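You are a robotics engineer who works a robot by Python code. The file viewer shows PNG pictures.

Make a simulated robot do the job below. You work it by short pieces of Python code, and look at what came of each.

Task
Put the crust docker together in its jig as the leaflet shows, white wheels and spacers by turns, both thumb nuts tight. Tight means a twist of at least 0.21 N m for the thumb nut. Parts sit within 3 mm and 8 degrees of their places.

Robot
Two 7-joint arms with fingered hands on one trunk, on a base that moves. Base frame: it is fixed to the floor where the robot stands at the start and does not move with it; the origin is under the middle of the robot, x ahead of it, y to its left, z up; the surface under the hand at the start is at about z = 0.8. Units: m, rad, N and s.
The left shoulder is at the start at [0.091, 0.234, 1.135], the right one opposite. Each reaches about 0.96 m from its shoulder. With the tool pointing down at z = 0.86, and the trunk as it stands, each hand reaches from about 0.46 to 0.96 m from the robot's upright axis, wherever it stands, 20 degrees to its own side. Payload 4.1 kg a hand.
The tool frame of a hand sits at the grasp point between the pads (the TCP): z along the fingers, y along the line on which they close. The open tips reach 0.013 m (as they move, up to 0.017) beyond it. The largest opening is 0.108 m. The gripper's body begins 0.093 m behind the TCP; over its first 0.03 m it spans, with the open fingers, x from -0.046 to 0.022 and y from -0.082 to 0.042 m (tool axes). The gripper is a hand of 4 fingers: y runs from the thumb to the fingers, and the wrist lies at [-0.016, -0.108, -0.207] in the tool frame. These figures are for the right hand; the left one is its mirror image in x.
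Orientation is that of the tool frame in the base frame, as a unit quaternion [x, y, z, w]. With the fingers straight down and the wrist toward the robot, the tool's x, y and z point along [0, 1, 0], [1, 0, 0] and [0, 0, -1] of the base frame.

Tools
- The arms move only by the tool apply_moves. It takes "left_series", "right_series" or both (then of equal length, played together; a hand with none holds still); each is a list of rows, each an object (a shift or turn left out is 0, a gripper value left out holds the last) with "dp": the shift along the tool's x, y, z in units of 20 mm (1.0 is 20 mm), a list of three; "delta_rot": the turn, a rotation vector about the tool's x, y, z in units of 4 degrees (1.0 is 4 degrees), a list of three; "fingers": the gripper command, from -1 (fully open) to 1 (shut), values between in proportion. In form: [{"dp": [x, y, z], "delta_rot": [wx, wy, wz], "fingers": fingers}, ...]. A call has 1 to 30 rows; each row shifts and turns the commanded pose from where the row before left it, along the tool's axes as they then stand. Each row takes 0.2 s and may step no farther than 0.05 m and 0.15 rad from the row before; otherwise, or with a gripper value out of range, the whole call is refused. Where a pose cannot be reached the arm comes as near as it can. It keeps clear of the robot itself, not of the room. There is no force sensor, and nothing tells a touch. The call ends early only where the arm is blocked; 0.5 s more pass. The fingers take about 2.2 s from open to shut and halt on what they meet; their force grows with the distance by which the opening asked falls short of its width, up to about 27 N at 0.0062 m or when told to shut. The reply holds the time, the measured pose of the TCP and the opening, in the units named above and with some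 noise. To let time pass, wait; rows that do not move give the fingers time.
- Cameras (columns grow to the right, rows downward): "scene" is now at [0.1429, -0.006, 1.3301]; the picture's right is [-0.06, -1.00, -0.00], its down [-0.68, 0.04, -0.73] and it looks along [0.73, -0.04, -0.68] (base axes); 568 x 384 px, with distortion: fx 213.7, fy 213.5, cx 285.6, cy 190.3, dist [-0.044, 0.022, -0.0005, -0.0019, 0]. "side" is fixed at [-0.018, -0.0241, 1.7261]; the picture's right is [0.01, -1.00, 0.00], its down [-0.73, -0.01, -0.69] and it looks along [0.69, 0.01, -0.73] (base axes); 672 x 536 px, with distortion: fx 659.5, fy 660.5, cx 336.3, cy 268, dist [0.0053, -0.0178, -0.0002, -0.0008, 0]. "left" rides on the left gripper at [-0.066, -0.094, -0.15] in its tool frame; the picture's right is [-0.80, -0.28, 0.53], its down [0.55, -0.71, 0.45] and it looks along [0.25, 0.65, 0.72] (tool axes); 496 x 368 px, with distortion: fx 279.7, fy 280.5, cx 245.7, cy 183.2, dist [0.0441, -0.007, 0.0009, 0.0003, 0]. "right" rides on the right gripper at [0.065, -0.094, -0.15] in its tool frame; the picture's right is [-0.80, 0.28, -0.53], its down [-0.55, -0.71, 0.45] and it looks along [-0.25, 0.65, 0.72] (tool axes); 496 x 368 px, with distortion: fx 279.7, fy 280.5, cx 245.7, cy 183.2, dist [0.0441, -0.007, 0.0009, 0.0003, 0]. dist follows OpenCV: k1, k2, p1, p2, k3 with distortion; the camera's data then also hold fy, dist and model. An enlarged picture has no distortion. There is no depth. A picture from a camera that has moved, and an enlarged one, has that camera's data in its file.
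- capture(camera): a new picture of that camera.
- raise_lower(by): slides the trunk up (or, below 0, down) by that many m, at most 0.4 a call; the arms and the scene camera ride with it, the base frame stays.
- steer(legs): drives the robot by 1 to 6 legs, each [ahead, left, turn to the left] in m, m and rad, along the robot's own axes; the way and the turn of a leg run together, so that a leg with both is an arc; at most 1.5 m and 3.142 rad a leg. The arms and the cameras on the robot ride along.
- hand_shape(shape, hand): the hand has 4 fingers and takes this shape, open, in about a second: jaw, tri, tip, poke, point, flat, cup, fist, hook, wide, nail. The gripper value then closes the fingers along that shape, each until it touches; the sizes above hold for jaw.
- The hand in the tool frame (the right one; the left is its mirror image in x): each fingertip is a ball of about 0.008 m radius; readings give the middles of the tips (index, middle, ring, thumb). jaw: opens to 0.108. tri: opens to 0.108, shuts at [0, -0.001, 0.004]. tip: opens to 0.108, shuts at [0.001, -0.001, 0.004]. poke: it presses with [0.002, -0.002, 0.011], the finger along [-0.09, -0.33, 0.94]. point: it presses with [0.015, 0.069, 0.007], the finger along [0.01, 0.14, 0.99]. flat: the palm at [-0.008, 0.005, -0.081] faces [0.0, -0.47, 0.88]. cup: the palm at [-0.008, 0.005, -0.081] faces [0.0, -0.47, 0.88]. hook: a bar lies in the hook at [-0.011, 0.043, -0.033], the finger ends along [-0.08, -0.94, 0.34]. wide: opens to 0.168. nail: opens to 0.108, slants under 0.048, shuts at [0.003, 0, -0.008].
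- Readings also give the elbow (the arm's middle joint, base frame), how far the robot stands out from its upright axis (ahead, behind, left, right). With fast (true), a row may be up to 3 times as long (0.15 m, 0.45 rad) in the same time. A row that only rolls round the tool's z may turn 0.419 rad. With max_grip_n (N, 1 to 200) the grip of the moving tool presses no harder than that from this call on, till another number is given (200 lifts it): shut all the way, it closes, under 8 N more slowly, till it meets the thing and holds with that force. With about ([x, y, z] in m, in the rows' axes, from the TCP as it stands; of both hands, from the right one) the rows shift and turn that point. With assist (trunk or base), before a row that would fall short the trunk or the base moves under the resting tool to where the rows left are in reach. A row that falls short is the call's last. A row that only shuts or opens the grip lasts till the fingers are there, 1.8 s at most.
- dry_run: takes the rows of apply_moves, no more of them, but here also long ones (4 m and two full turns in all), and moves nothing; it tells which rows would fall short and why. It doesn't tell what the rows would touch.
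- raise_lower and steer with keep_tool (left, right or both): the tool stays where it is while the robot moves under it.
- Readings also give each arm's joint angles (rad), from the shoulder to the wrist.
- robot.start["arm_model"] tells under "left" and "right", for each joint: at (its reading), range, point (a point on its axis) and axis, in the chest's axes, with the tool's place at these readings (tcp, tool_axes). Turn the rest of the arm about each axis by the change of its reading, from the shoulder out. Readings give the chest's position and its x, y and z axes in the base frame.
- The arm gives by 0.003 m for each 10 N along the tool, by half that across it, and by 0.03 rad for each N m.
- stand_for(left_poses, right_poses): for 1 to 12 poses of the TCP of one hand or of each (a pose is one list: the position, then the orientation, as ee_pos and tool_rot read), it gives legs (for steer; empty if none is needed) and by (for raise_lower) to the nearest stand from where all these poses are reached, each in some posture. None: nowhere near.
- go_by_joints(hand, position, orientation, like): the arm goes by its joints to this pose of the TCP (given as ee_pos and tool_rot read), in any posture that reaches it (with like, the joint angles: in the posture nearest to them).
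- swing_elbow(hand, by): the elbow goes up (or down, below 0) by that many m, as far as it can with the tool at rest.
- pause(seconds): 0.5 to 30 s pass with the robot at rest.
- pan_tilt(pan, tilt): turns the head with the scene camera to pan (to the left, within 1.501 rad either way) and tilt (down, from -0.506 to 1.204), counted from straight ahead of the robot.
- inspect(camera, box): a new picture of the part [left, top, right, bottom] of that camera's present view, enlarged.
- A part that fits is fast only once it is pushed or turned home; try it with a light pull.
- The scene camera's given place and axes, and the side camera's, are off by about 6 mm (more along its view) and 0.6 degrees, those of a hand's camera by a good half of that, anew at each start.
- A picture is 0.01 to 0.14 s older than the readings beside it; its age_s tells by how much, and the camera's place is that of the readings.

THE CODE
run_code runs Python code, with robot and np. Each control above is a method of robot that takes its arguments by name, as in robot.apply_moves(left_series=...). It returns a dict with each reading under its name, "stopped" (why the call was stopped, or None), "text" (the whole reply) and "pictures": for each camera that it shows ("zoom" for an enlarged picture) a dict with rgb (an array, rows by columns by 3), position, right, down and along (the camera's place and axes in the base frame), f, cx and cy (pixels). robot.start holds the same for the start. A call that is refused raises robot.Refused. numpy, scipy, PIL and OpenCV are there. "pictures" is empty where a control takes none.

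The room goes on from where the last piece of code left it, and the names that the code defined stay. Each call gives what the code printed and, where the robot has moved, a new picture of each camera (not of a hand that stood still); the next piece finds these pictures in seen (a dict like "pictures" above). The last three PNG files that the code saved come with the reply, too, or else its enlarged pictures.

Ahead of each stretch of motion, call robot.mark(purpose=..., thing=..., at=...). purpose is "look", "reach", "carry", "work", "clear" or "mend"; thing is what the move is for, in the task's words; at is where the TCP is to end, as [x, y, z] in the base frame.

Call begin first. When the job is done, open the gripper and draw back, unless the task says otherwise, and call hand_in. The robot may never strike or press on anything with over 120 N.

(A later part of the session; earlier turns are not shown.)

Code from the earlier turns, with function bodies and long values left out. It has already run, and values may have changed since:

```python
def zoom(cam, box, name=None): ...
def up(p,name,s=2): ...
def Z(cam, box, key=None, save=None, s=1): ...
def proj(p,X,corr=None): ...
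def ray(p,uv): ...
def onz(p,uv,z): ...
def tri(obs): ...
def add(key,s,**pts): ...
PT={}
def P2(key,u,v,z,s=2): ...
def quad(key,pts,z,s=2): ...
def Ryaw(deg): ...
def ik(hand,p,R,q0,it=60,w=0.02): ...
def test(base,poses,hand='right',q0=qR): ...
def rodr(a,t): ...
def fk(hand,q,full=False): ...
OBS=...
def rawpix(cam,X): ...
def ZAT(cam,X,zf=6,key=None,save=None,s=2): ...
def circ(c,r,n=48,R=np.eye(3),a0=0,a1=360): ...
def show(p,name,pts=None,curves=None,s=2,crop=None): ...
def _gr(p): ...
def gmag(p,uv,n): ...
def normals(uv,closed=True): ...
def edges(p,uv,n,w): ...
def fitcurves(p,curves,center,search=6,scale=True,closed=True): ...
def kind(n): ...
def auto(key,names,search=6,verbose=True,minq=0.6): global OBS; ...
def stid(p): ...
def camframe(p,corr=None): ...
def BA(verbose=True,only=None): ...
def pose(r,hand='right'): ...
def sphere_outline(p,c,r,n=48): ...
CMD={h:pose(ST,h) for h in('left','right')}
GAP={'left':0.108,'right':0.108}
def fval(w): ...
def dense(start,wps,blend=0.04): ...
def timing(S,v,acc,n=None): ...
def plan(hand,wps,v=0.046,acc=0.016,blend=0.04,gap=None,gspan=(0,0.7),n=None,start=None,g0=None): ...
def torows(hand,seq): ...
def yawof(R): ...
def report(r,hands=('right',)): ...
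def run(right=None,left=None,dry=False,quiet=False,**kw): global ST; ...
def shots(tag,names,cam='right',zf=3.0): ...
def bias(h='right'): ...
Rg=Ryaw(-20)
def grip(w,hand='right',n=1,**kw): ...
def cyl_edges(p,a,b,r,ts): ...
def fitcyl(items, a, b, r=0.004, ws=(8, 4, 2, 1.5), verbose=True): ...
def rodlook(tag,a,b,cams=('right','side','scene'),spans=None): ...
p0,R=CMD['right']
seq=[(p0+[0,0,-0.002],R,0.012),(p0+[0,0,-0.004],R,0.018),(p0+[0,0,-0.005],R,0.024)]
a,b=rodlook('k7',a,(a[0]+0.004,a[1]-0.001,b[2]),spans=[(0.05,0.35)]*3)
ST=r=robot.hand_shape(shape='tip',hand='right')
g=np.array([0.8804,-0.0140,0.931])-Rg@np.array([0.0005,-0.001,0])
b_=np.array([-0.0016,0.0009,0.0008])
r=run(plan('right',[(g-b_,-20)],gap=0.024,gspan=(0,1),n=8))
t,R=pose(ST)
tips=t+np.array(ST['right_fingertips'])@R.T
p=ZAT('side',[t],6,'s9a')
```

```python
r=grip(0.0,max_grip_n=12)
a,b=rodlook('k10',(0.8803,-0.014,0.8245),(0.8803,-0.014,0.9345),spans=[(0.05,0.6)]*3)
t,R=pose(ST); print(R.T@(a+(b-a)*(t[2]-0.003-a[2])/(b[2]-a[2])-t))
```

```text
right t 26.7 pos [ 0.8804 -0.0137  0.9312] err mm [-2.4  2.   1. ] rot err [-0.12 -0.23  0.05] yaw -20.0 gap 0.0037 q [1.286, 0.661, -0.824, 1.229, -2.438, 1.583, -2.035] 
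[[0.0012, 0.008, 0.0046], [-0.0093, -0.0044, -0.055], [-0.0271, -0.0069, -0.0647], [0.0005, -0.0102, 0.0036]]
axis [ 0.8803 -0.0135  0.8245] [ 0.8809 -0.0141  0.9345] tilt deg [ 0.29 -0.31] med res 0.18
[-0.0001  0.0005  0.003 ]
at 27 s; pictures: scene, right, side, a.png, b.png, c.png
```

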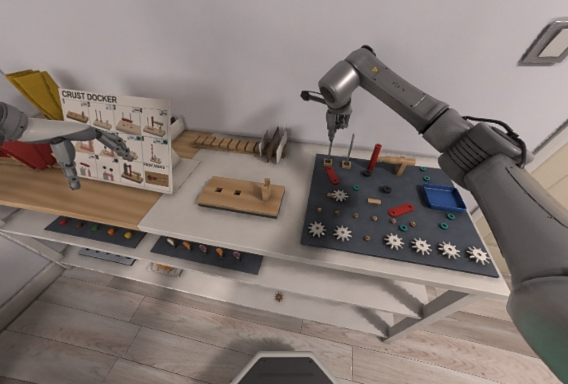

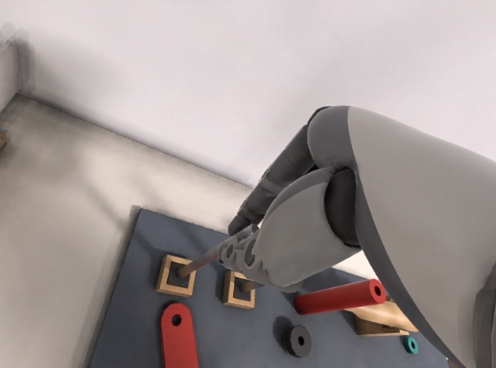

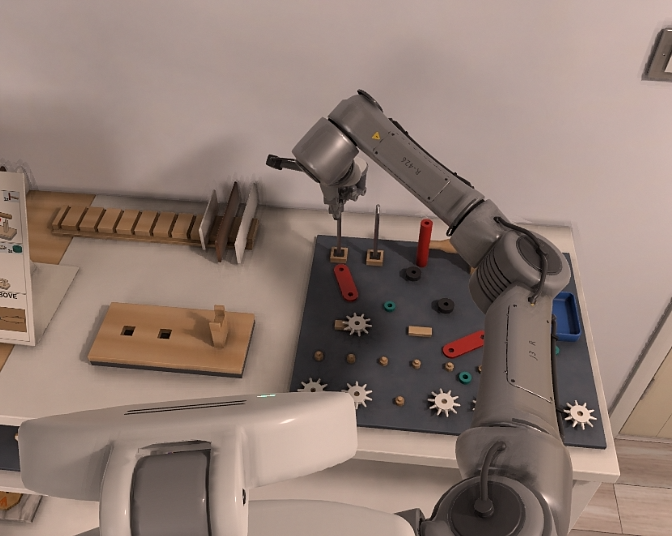

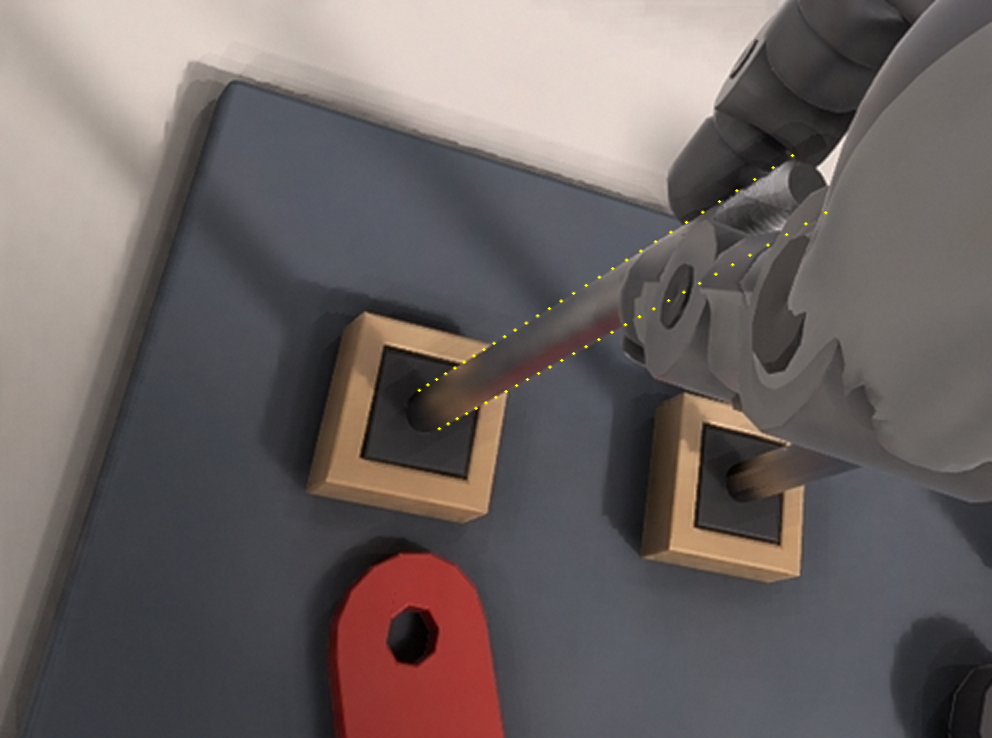

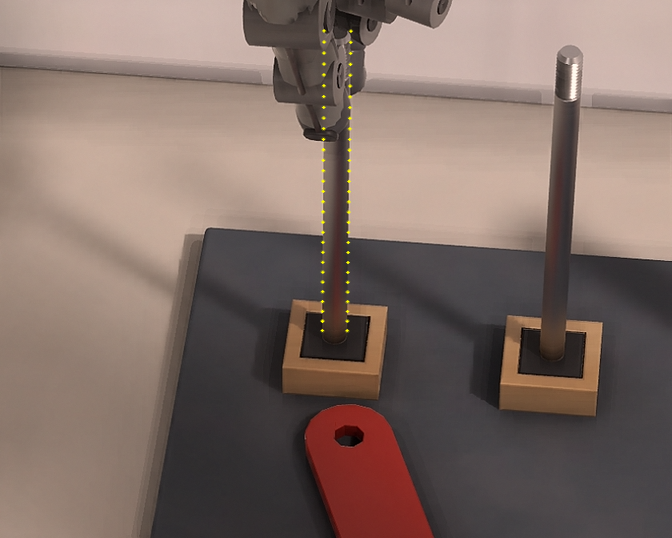

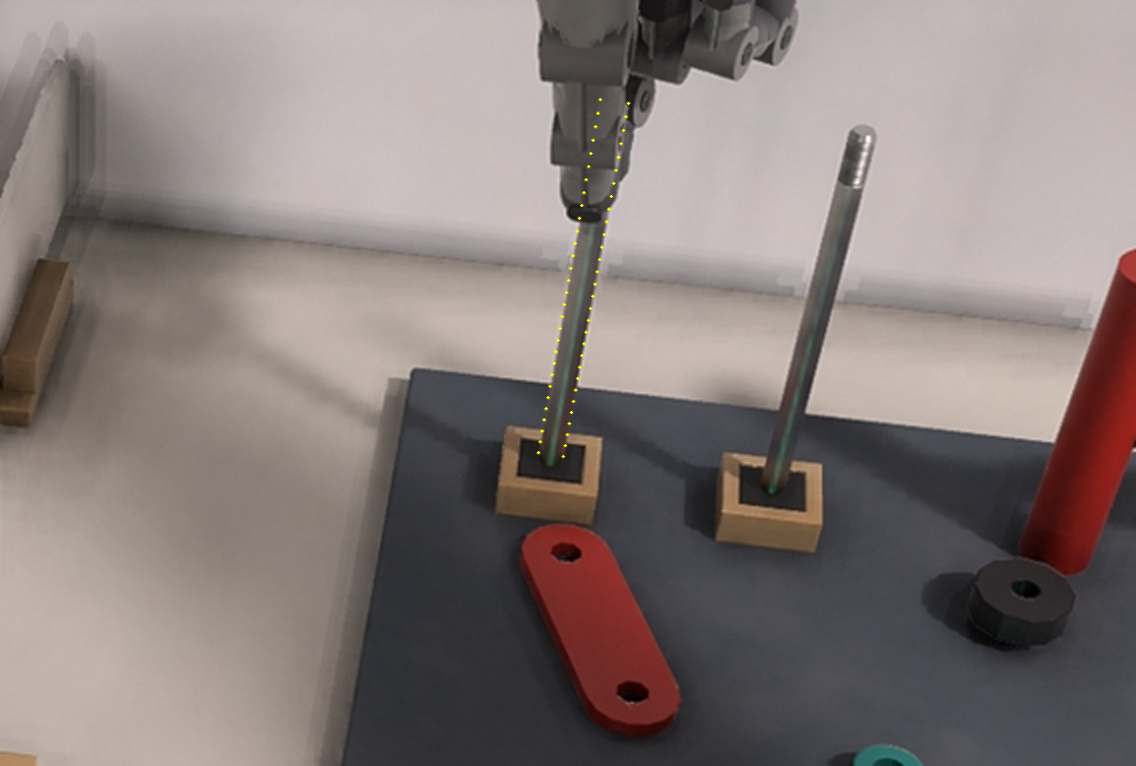

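```python
def pocket(i): return np.mean([PT[f'P{i}_{c}'] for c in('fl','fr','nl','nr')],0)
P1c,P2c=pocket(1),pocket(2); print(P1c,P2c,np.linalg.norm(P1c-P2c),np.degrees(np.arctan2(*(P1c-P2c)[[1,0]])))
robot.mark(purpose="carry", thing="first rod", at=[float(P1c[0]),float(P1c[1]),0.935])
p0=CMD['right'][0]; tgt=np.array([P1c[0],P1c[1],0.9312+0.0165+0.008])-np.array([-0.001,0.001,0.001])
seq=plan('right',[(p0+[0,0,0.06],-20,0.03),(tgt+[0,0,0.035],-20.7,0.03),(tgt,-20.7)],v=0.04,acc=0.008)
r=run(seq); print(len(seq),r['right_fingertips'])
t,R=pose(ST)
a,b=rodlook('k11',t+[0,0,-0.1067],t+[0,0,0.003],cams=('right','left','scene'),spans=[(0.05,0.6)]*3)
```

```text
[0.6809 0.3482 0.826 ] [0.6751 0.2835 0.826 ] 0.06493252462538185 84.93656570558852
right t 30.8 pos [0.68   0.3491 0.9558] err mm [-1.9  1.9  1.1] rot err [-0.04  0.25  0.08] yaw -20.6 gap 0.0037 q [1.778, -0.007, -1.229, 0.89, -2.131, 1.707, -1.478] 
18 [[0.0012, 0.008, 0.0046], [-0.008, -0.0015, -0.0625], [-0.027, -0.0048, -0.0715], [0.0005, -0.0102, 0.0036]]
axis [0.6732 0.3546 0.8491] [0.6838 0.3465 0.9588] tilt deg [ 5.52 -4.21] med res 0.29
at 31 s; pictures: scene, right, side, a.png, b.png, c.png
```

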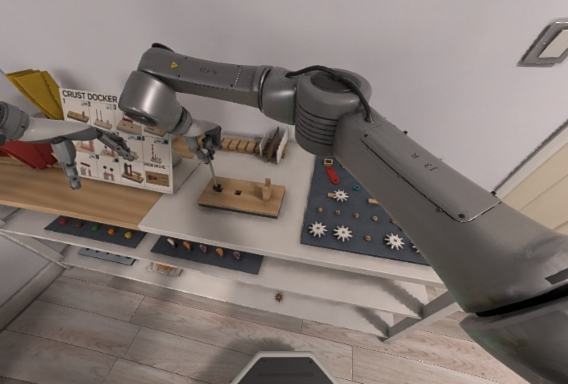

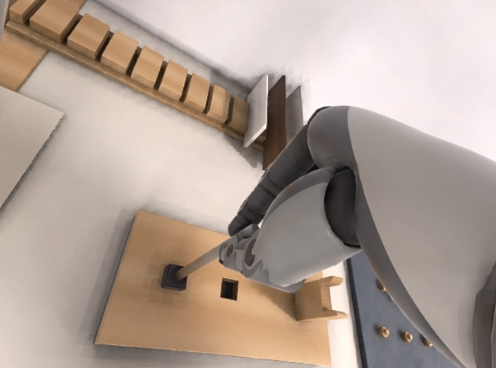

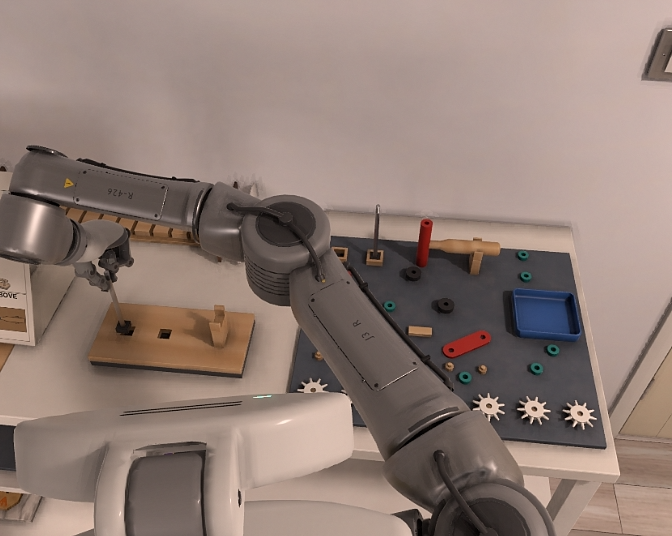

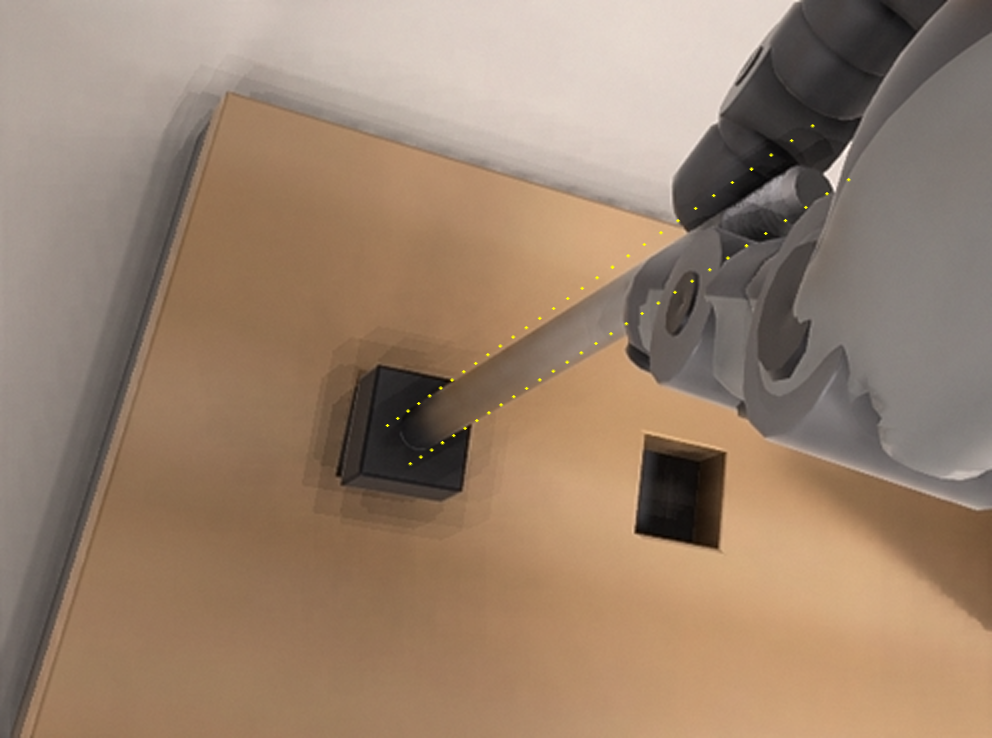

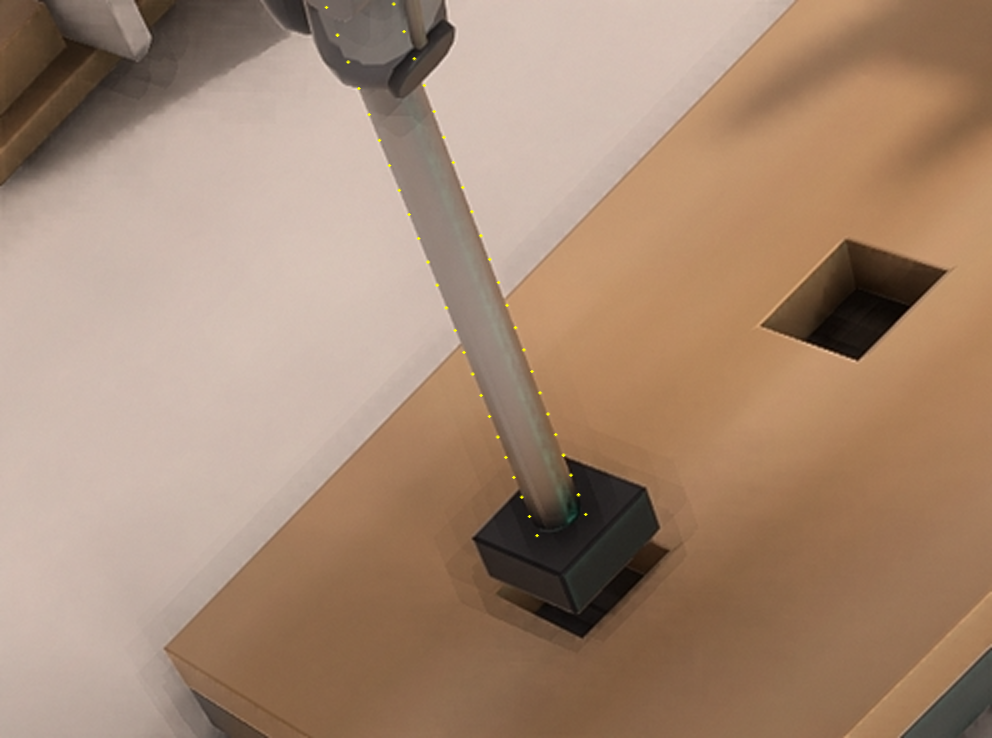

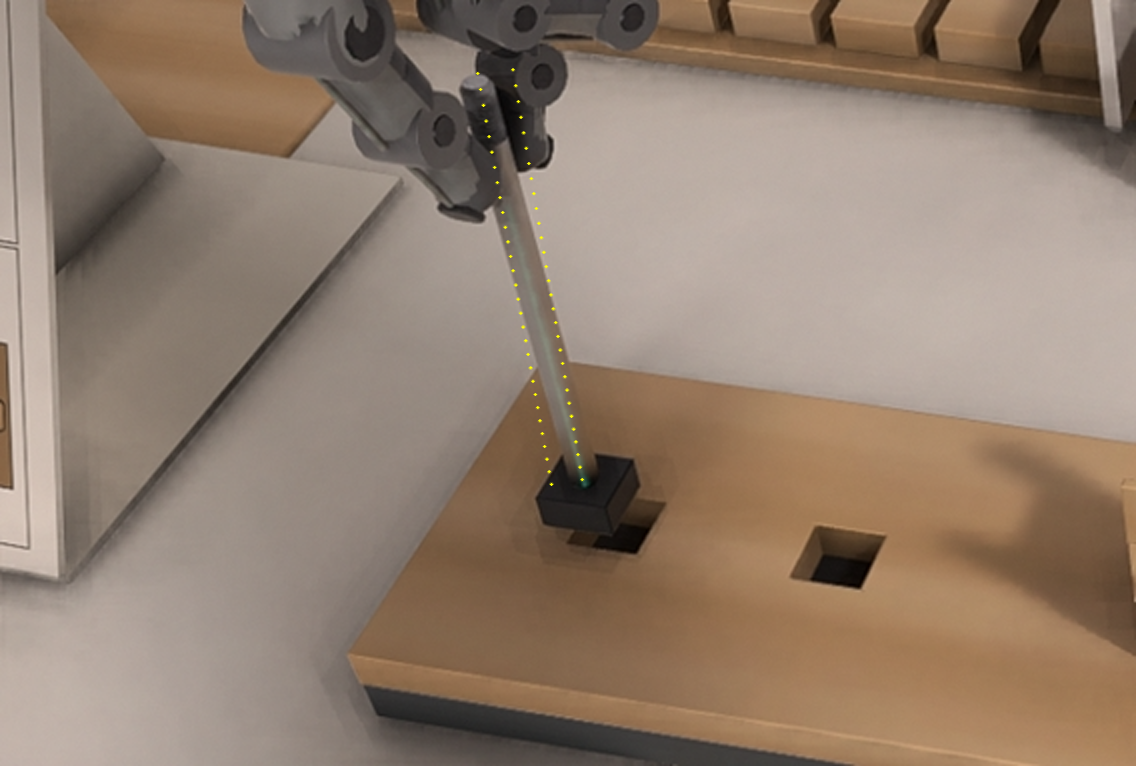

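```python
add('k11_right',2,P2_fl=(643,431),P2_fr=(728,450),P2_nr=(723,552),P2_nl=(632,533),jig_fl=(228,92),H_fl=(380,366),H_nl=(360,475),H_nr=(463,490),Hb_nl=(341,484),Hb_nr=(444,501))
add('k11_left',2,P2_fr=(845,238),P2_nr=(957,267),P2_nl=(858,362),P2_fl=(757,326),P1_fl=(496,592),P1_nl=(583,638),P1_nr=(674,550),jig_fl=(164,648),H_fl=(473,538),H_nl=(565,574),H_nr=(646,488),Hb_fl=(490,576),Hb_nl=(578,613),Hb_nr=(660,528))
add('k11_scene',2,H_fr=(634,459),H_nr=(606,505),H_nl=(536,498),Hb_nl=(541,525),Hb_nr=(611,533),P2_fl=(818,525),P2_fr=(887,535),P2_nr=(863,590),P2_nl=(789,579),P1_nr=(641,554),P1_fr=(666,503),P1_nl=(566,545))
BA(only=[n for n in set(o[1] for o in OBS) if n[0] in 'HP'])
P1c,P2c=pocket(1),pocket(2); print(P1c,P2c)
p=ZAT('side',[P1c+[0,0,0.02]],8,'k11_side'); show(p,'a.png',{n:PT[n] for n in PT if n[0] in 'HP'})
```

```text
side [ 1.8  -1.05 -2.97] [ 0.121 -0.256 -0.182] sd [1.66 1.59 1.4 ] [0.077 0.076 0.061]
scene [ 4.66  1.4  -1.1 ] [ 0.174 -0.038  0.343] sd [1.34 1.2  1.16] [0.092 0.094 0.089]
left [-1.23  0.88  4.56] [ 0.205  0.101 -0.032] sd [0.97 0.98 0.89] [0.113 0.119 0.086]
right [ 3.   -0.32 -2.25] [-0.237 -0.103 -0.022] sd [0.56 0.59 0.74] [0.091 0.073 0.08 ]
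P1_fl [0.6923 0.3575 0.8261] [0.7 0.7 0.8] maxres 1.2
P1_fr [0.6903 0.3366 0.8261] [0.7 0.7 0.8] maxres 1.2
P1_nr [0.6693 0.3376 0.8259] [0.7 0.7 0.8] maxres 2.5
P1_nl [0.6714 0.3592 0.826 ] [0.7 0.7 0.8] maxres 0.8
P2_fl [0.6869 0.2929 0.826 ] [0.7 0.7 0.8] maxres 2.4
P2_fr [0.6848 0.2718 0.826 ] [0.7 0.7 0.8] maxres 0.6
P2_nr [0.6633 0.2729 0.826 ] [0.7 0.7 0.8] maxres 2.0
P2_nl [0.6657 0.2947 0.826 ] [0.7 0.7 0.8] maxres 1.1
H_fl [0.6873 0.36   0.847 ] [0.9 0.8 1.4] maxres 0.9
H_nl [0.6675 0.3609 0.8475] [0.8 0.7 1. ] maxres 0.3
H_nr [0.6668 0.3414 0.8471] [0.8 0.7 1. ] maxres 0.9
Hb_nl [0.6673 0.3614 0.8378] [0.8 0.7 1. ] maxres 1.2
Hb_nr [0.6663 0.3417 0.8376] [0.8 0.7 1. ] maxres 1.1
[0.6808 0.3477 0.826 ] [0.6752 0.2831 0.826 ]
at 31 s; pictures: a.png
```

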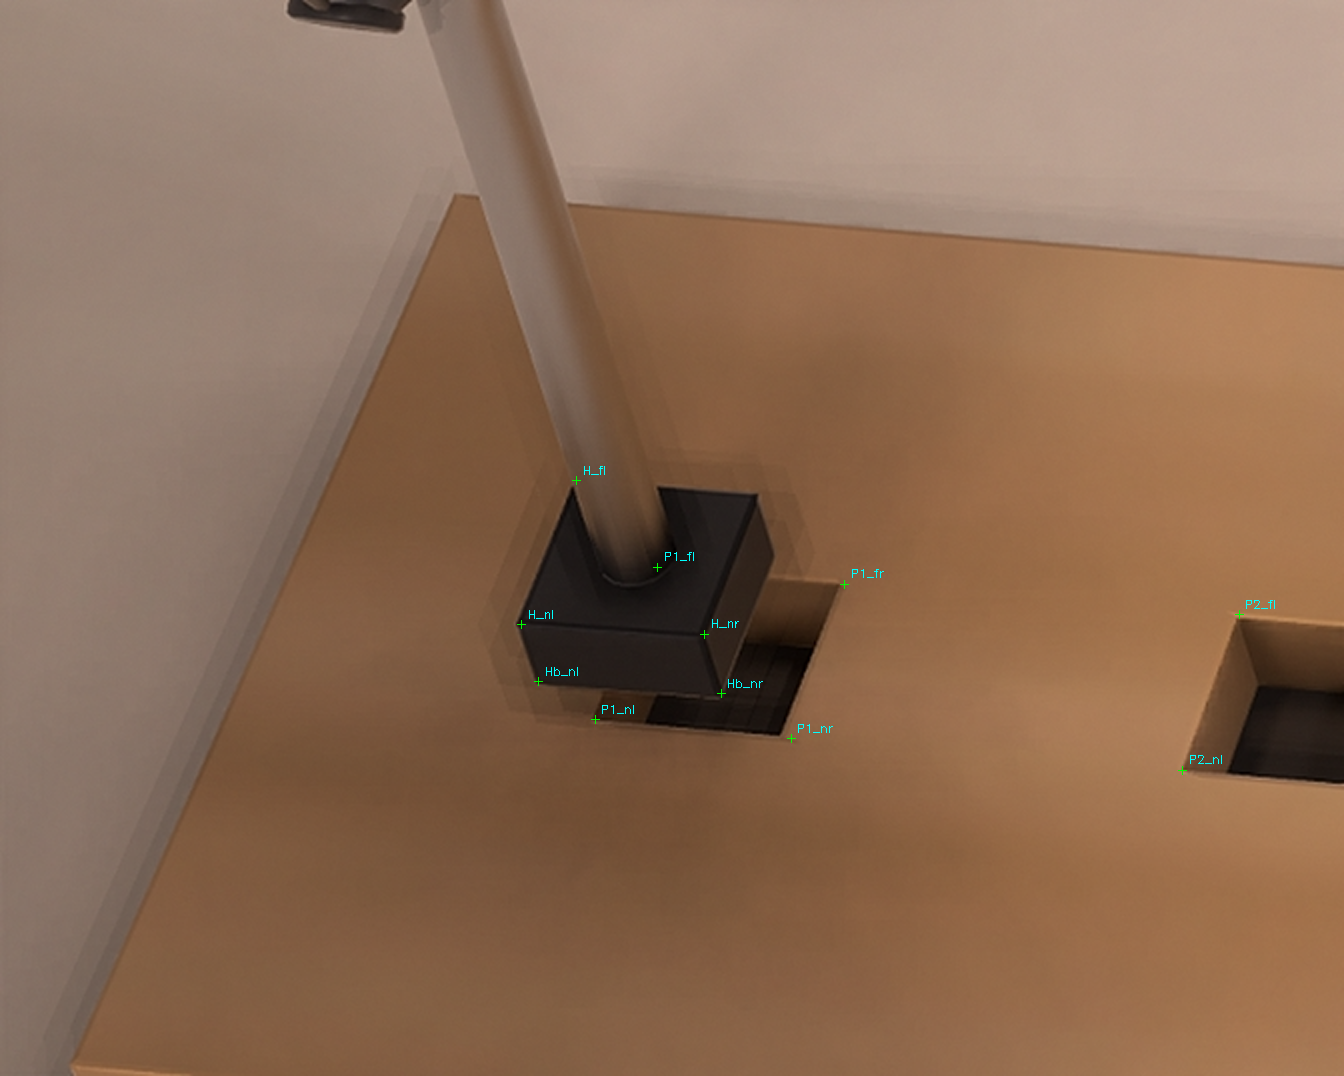

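```python
def align(u,v=np.array([0,0,1.])):
    u=np.array(u)/np.linalg.norm(u); a=np.cross(u,v); s=np.linalg.norm(a)
    return np.eye(3) if s<1e-9 else rodr(a/s,np.arctan2(s,u@v))
def Rz(d): return rodr(np.array([0,0,1.]),np.radians(d))
def carry_to(c,ct,Rc=np.eye(3),hand='right'):
    p,R=CMD[hand]; return np.array(ct)+Rc@(p-np.array(c)), Rc@R
t,R=pose(ST); hb=np.array([0.6767,0.3511,0.8377]); top=t+R@np.array([0,0.0003,0.003])
Rc=Rz(-2.5)@align(top-hb)
pn,Rn=carry_to(hb,[P1c[0],P1c[1],0.829],Rc)
r=run(plan('right',[(pn,Rn)],acc=0.004))
def sq(c,half,yaw,n=10,R=np.eye(3)):
    C=np.array([[1,1,0],[1,-1,0],[-1,-1,0],[-1,1,0]])*half@Rz(yaw).T@R.T+c
    return np.vstack([np.linspace(C[i],C[(i+1)%4],n,endpoint=False) for i in range(4)])
for cam,zf,nm in(('right',5,'a'),('left',6,'b'),('side',10,'c')):
    p=ZAT(cam,[P1c+[0,0,0.008]],zf,'k12_'+cam); show(p,nm+'.png',None,[sq(P1c+[0,0,0.003],0.0099,-5),sq(P1c+[0,0,0.0127],0.0099,-5)],s=2 if cam!='side' else 1)
```

```text
right t 32.3 pos [0.6801 0.3478 0.9484] err mm [-2.2  1.9  2.2] rot err [0.  0.3 0.1] yaw -23.1 gap 0.0037 q [1.826, -0.024, -1.325, 0.859, -2.059, 1.689, -1.422]
at 32 s; pictures: scene, right, side, a.png, b.png, c.png
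```

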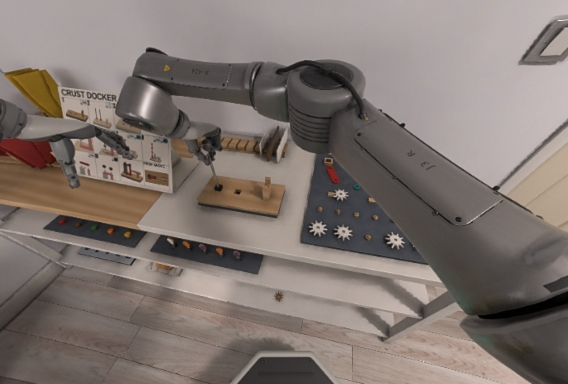

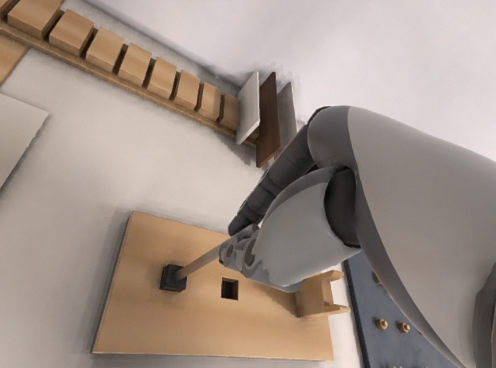

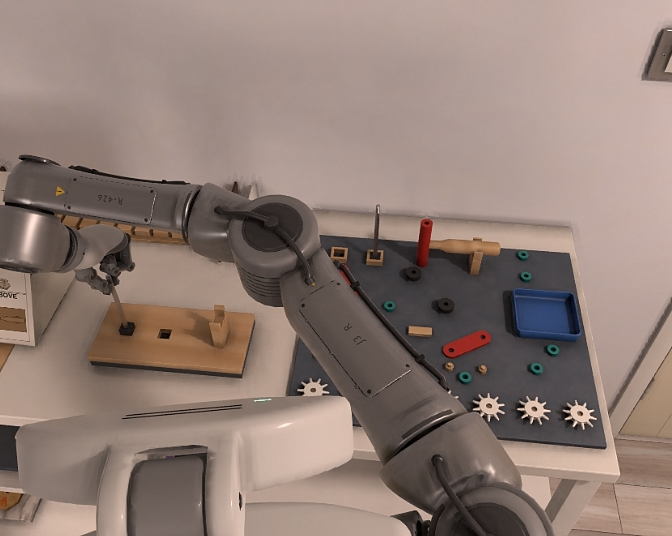

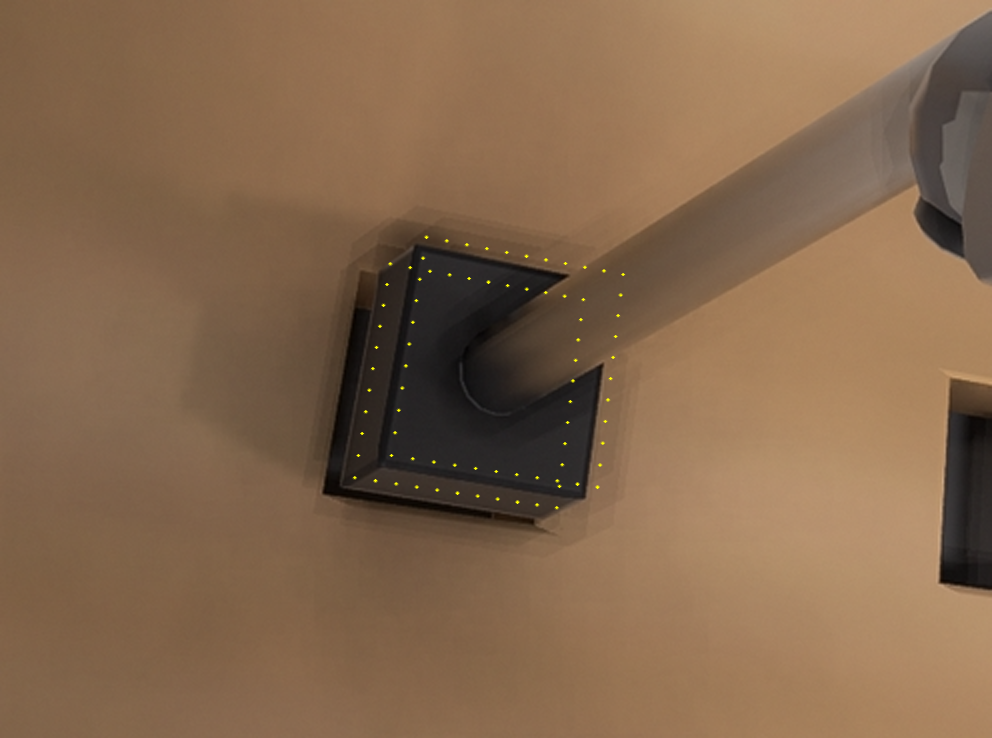

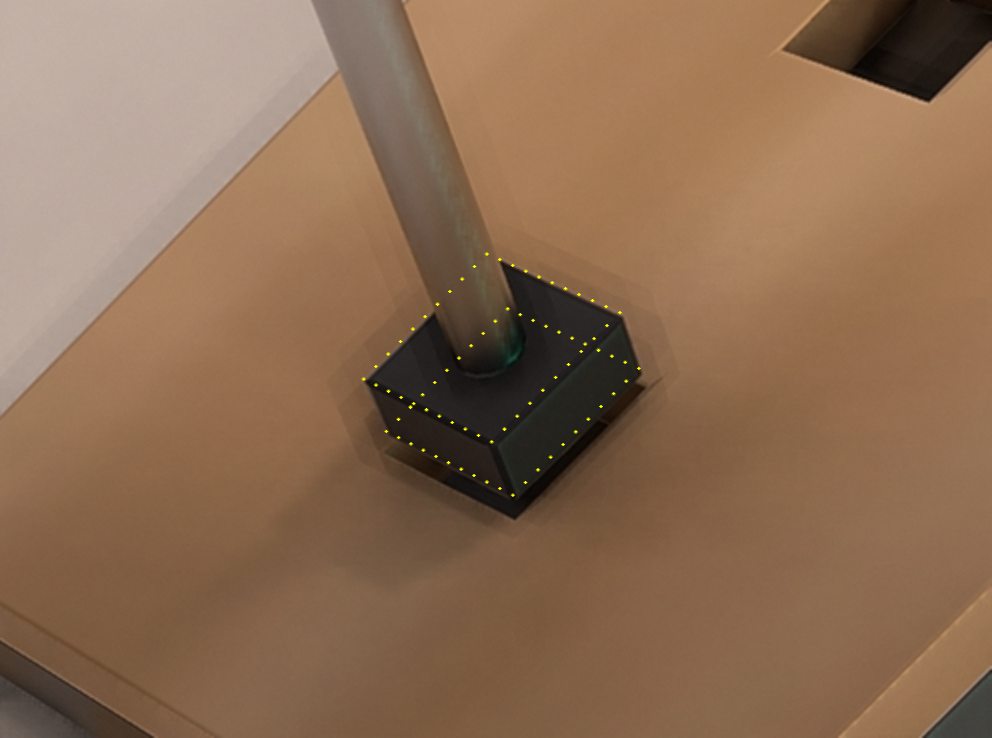

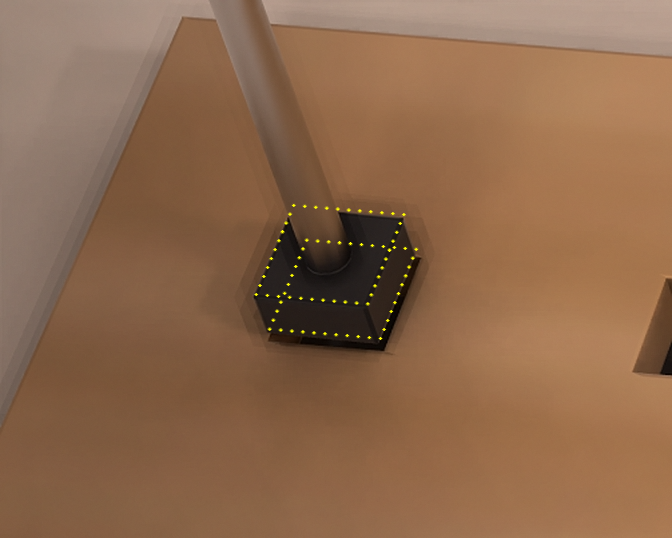

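```python
robot.mark(purpose="work", thing="first rod", at=[0.6808,0.3477,0.934])
p0,R=CMD['right']
r=run(plan('right',[(p0+[0.0001,-0.0001,-0.0150],R)],v=0.004,acc=0.004))
for cam,zf,nm in(('right',5,'a'),('left',6,'b')):
    p=ZAT(cam,[P1c+[0,0,0.008]],zf,'k13_'+cam); show(p,nm+'.png',None,[sq(P1c,0.0099,-5)],s=1)
```

```text
right t 33.8 pos [0.6798 0.3473 0.9348] err mm [-2.6  1.5  3.6] rot err [-0.03  0.14  0.1 ] yaw -23.1 gap 0.0037 q [1.838, -0.03, -1.403, 0.853, -1.997, 1.642, -1.396]
at 34 s; pictures: scene, right, side, a.png, b.png
```

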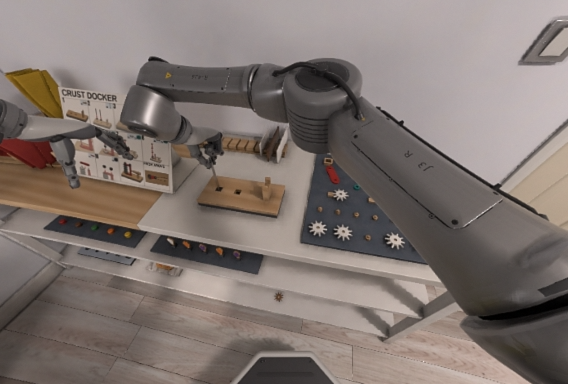

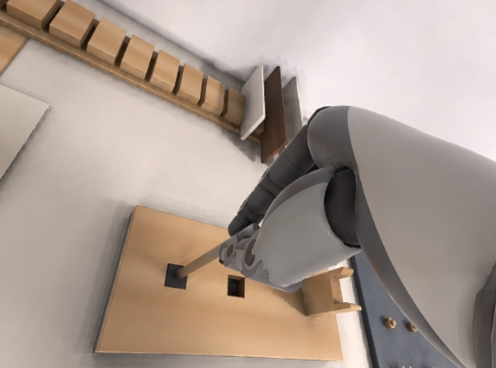

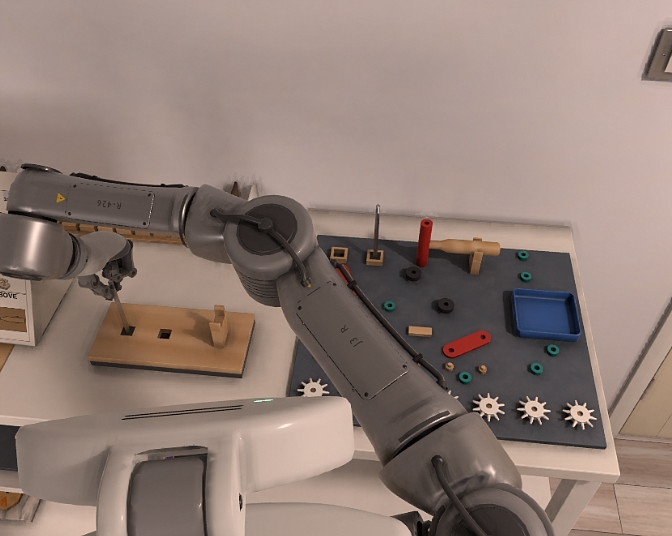

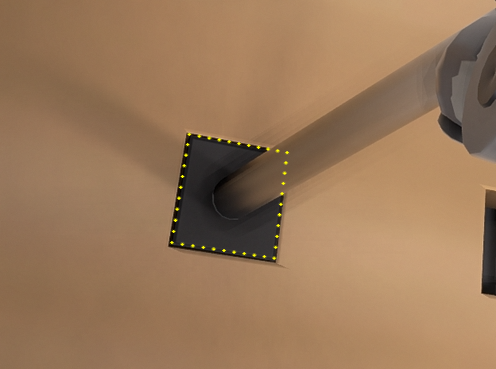

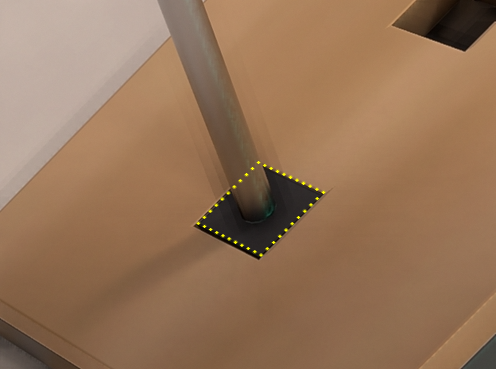

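```python
def hold(w,n=1,hand='right'): return [(CMD[hand][0],CMD[hand][1],w)]*n
robot.mark(purpose="clear", thing="first rod", at=[0.68,0.347,0.99])
r=run(hold(0.032),quiet=True)
robot.mark(purpose="reach", thing="second rod", at=[0.8737,-0.0836,0.931])
BIAS=np.array([-0.0021,0.0015,0.0012])
g=np.array([PT['rodB'][0]+0.0002,PT['rodB'][1],0.931]); p0=CMD['right'][0]
seq=plan('right',[(p0+[0,0,0.062],-22,0.025),(g-BIAS+[0,0,0.065],-20,0.03),(g-BIAS,-20)],acc=0.012)
r=run(seq); print(pose(r)[0]-g, r['right_fingertips'])
t,R=pose(ST); tips=t+np.array(ST['right_fingertips'])@R.T
p=ZAT('right',[t+[0,0,-0.02]],3,'r14a'); show(p,'a.png',PT,[sphere_outline(p,c,0.008) for c in tips])
p=ZAT('side',[P1c+[0,0,0.06]],5,'s14a'); show(p,'b.png',{'tip':P1c+[0,0,0.1271]},cyl_edges(p,P1c,P1c+[0,0,0.125],0.004,np.linspace(0,1,20)),s=1)
```

```text
right t 39.1 pos [ 0.873  -0.085   0.9324] err mm [-2.8  0.1  2.6] rot err [-0.23  0.12 -0.2 ] yaw -20.2 gap 0.0334 q [1.546, 0.916, -1.422, 1.292, -2.007, 1.271, -1.876] 
[-0.0007 -0.0014  0.0014] [[0.0006, 0.024, 0.0037], [-0.0087, -0.0042, -0.0519], [-0.0264, -0.0074, -0.0598], [-0.0019, -0.025, 0.0036]]
at 39 s; pictures: scene, right, side, a.png, b.png
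```

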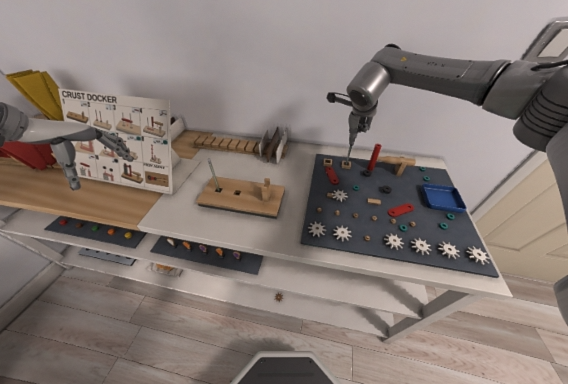

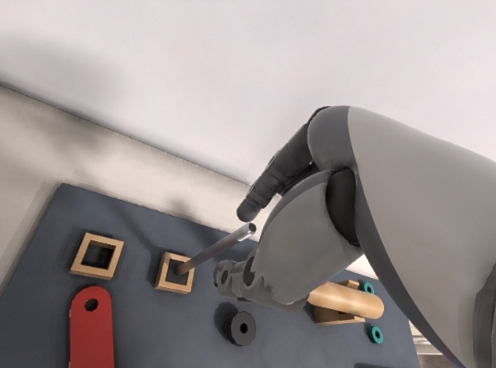

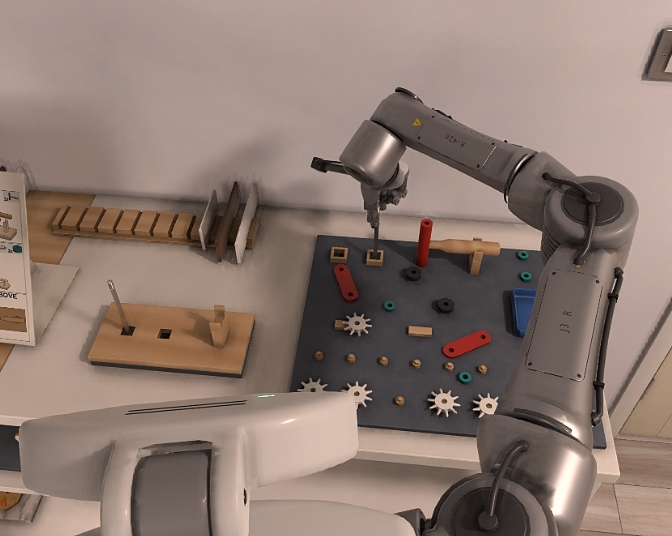

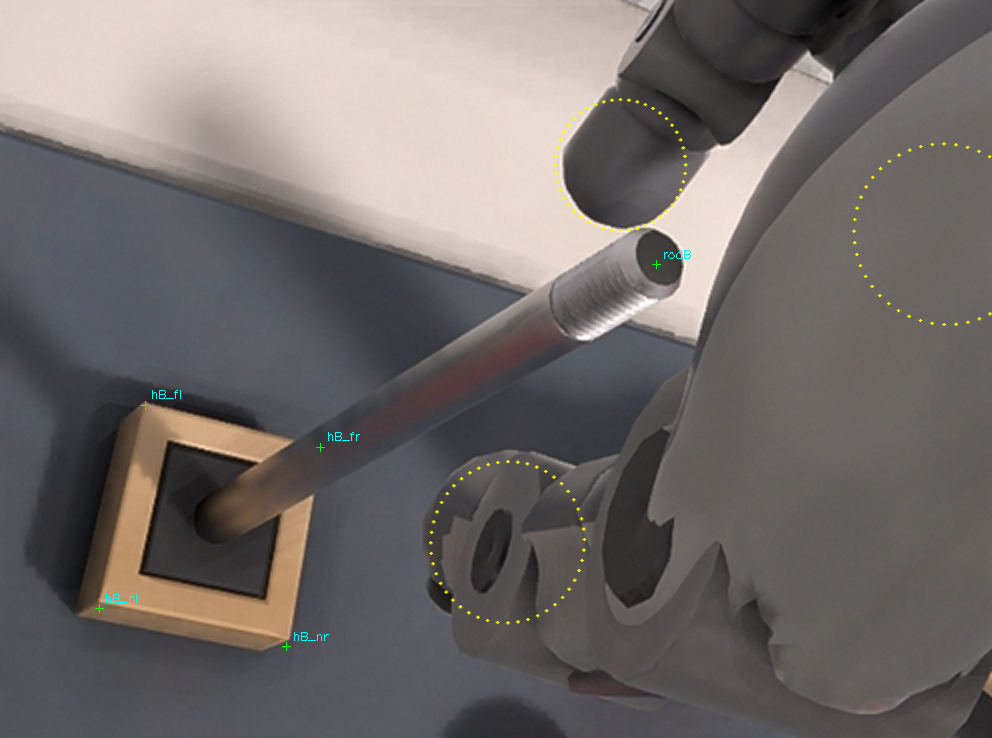

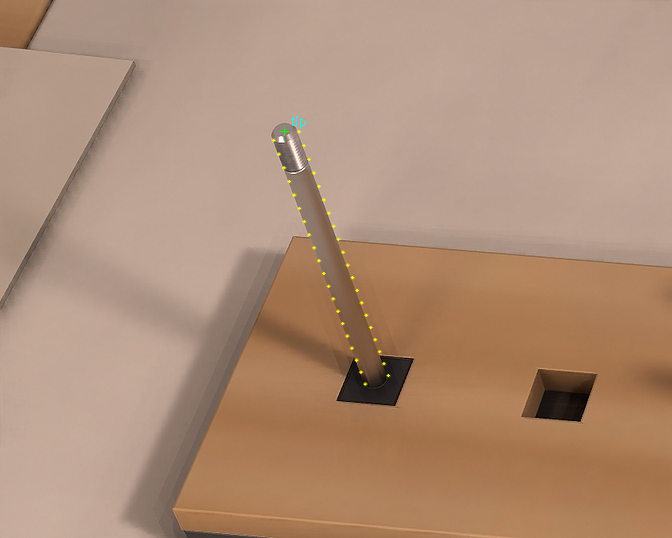

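```python
r=grip(0.0,max_grip_n=12)
assert 0.002<r['right_finger_gap']<0.009
robot.mark(purpose="carry", thing="second rod", at=[float(P2c[0]),float(P2c[1]),0.936])
p0=CMD['right'][0]; tgt=np.array([P2c[0]+0.0015,P2c[1]-0.001,0.9324+0.0035+0.010+0.007])-np.array([-0.002,0.0018,0.0015])
seq=plan('right',[(p0+[0,0,0.06],-20,0.03),((0.765,0.2,0.99),-21,0.06),(tgt+[0,0,0.03],-22,0.025),(tgt,-22)],v=0.04,acc=0.008)
r=run(seq); print(len(seq),r['right_fingertips'])
for cam,zf,nm in(('right',4,'a'),('left',6,'b'),('side',9,'c')):
    p=ZAT(cam,[P2c+[0,0.012,0.012]],zf,'k15_'+cam); show(p,nm+'.png',{n:PT[n] for n in PT if n[0] in 'P'},s=2)
```

```text
right t 41.2 pos [ 0.8731 -0.0845  0.9321] err mm [-2.7  0.6  2.3] rot err [-0.23  0.12 -0.2 ] yaw -20.2 gap 0.0019 q [1.545, 0.916, -1.422, 1.292, -2.009, 1.269, -1.874] 
[[0.0009, 0.0066, 0.0049], [-0.009, -0.0034, -0.0566], [-0.027, -0.0078, -0.0654], [0.0007, -0.0107, 0.0032]]
Traceback (most recent call last):
  File "code44", line 2, in <module>
    assert 0.002<r['right_finger_gap']<0.009
           ^^^^^^^^^^^^^^^^^^^^^^^^^^^^^^^^^
AssertionError
at 41 s; pictures: scene, right, side
```

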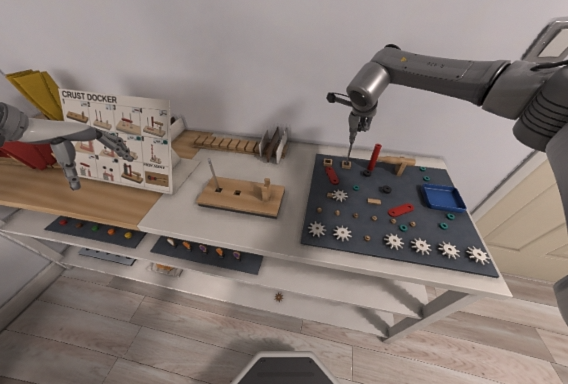

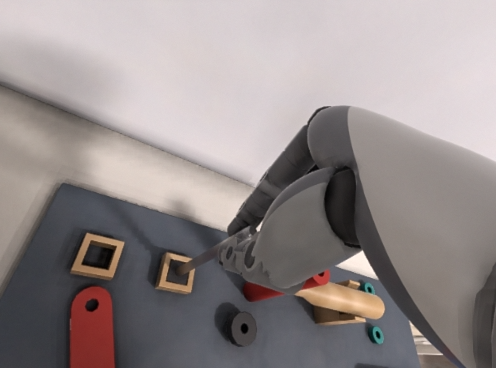

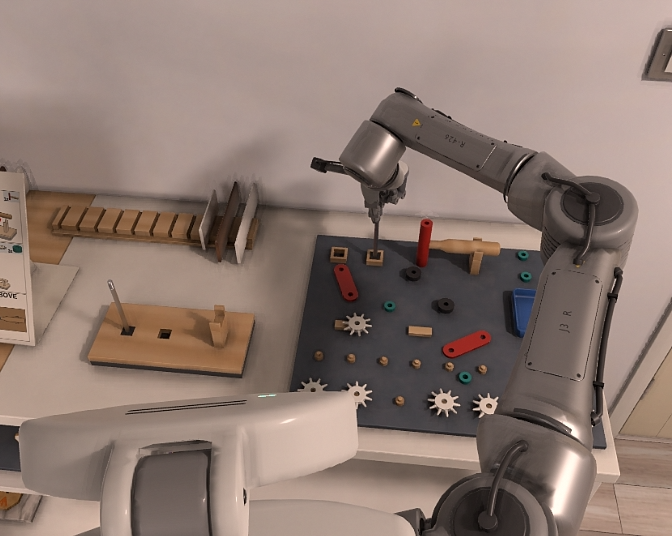

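```python
a,b=rodlook('k16',(0.8735,-0.0836,0.8245),(0.8735,-0.0836,0.9345),spans=[(0.05,0.6)]*3)
t,R=pose(ST); print(R.T@(a+(b-a)*(t[2]-0.003-a[2])/(b[2]-a[2])-t))
```

```text
axis [ 0.8741 -0.0835  0.8245] [ 0.8724 -0.0834  0.9345] tilt deg [-0.91  0.02] med res 0.17
[ 0.0008 -0.001   0.003 ]
at 41 s; pictures: a.png, b.png, c.png
```

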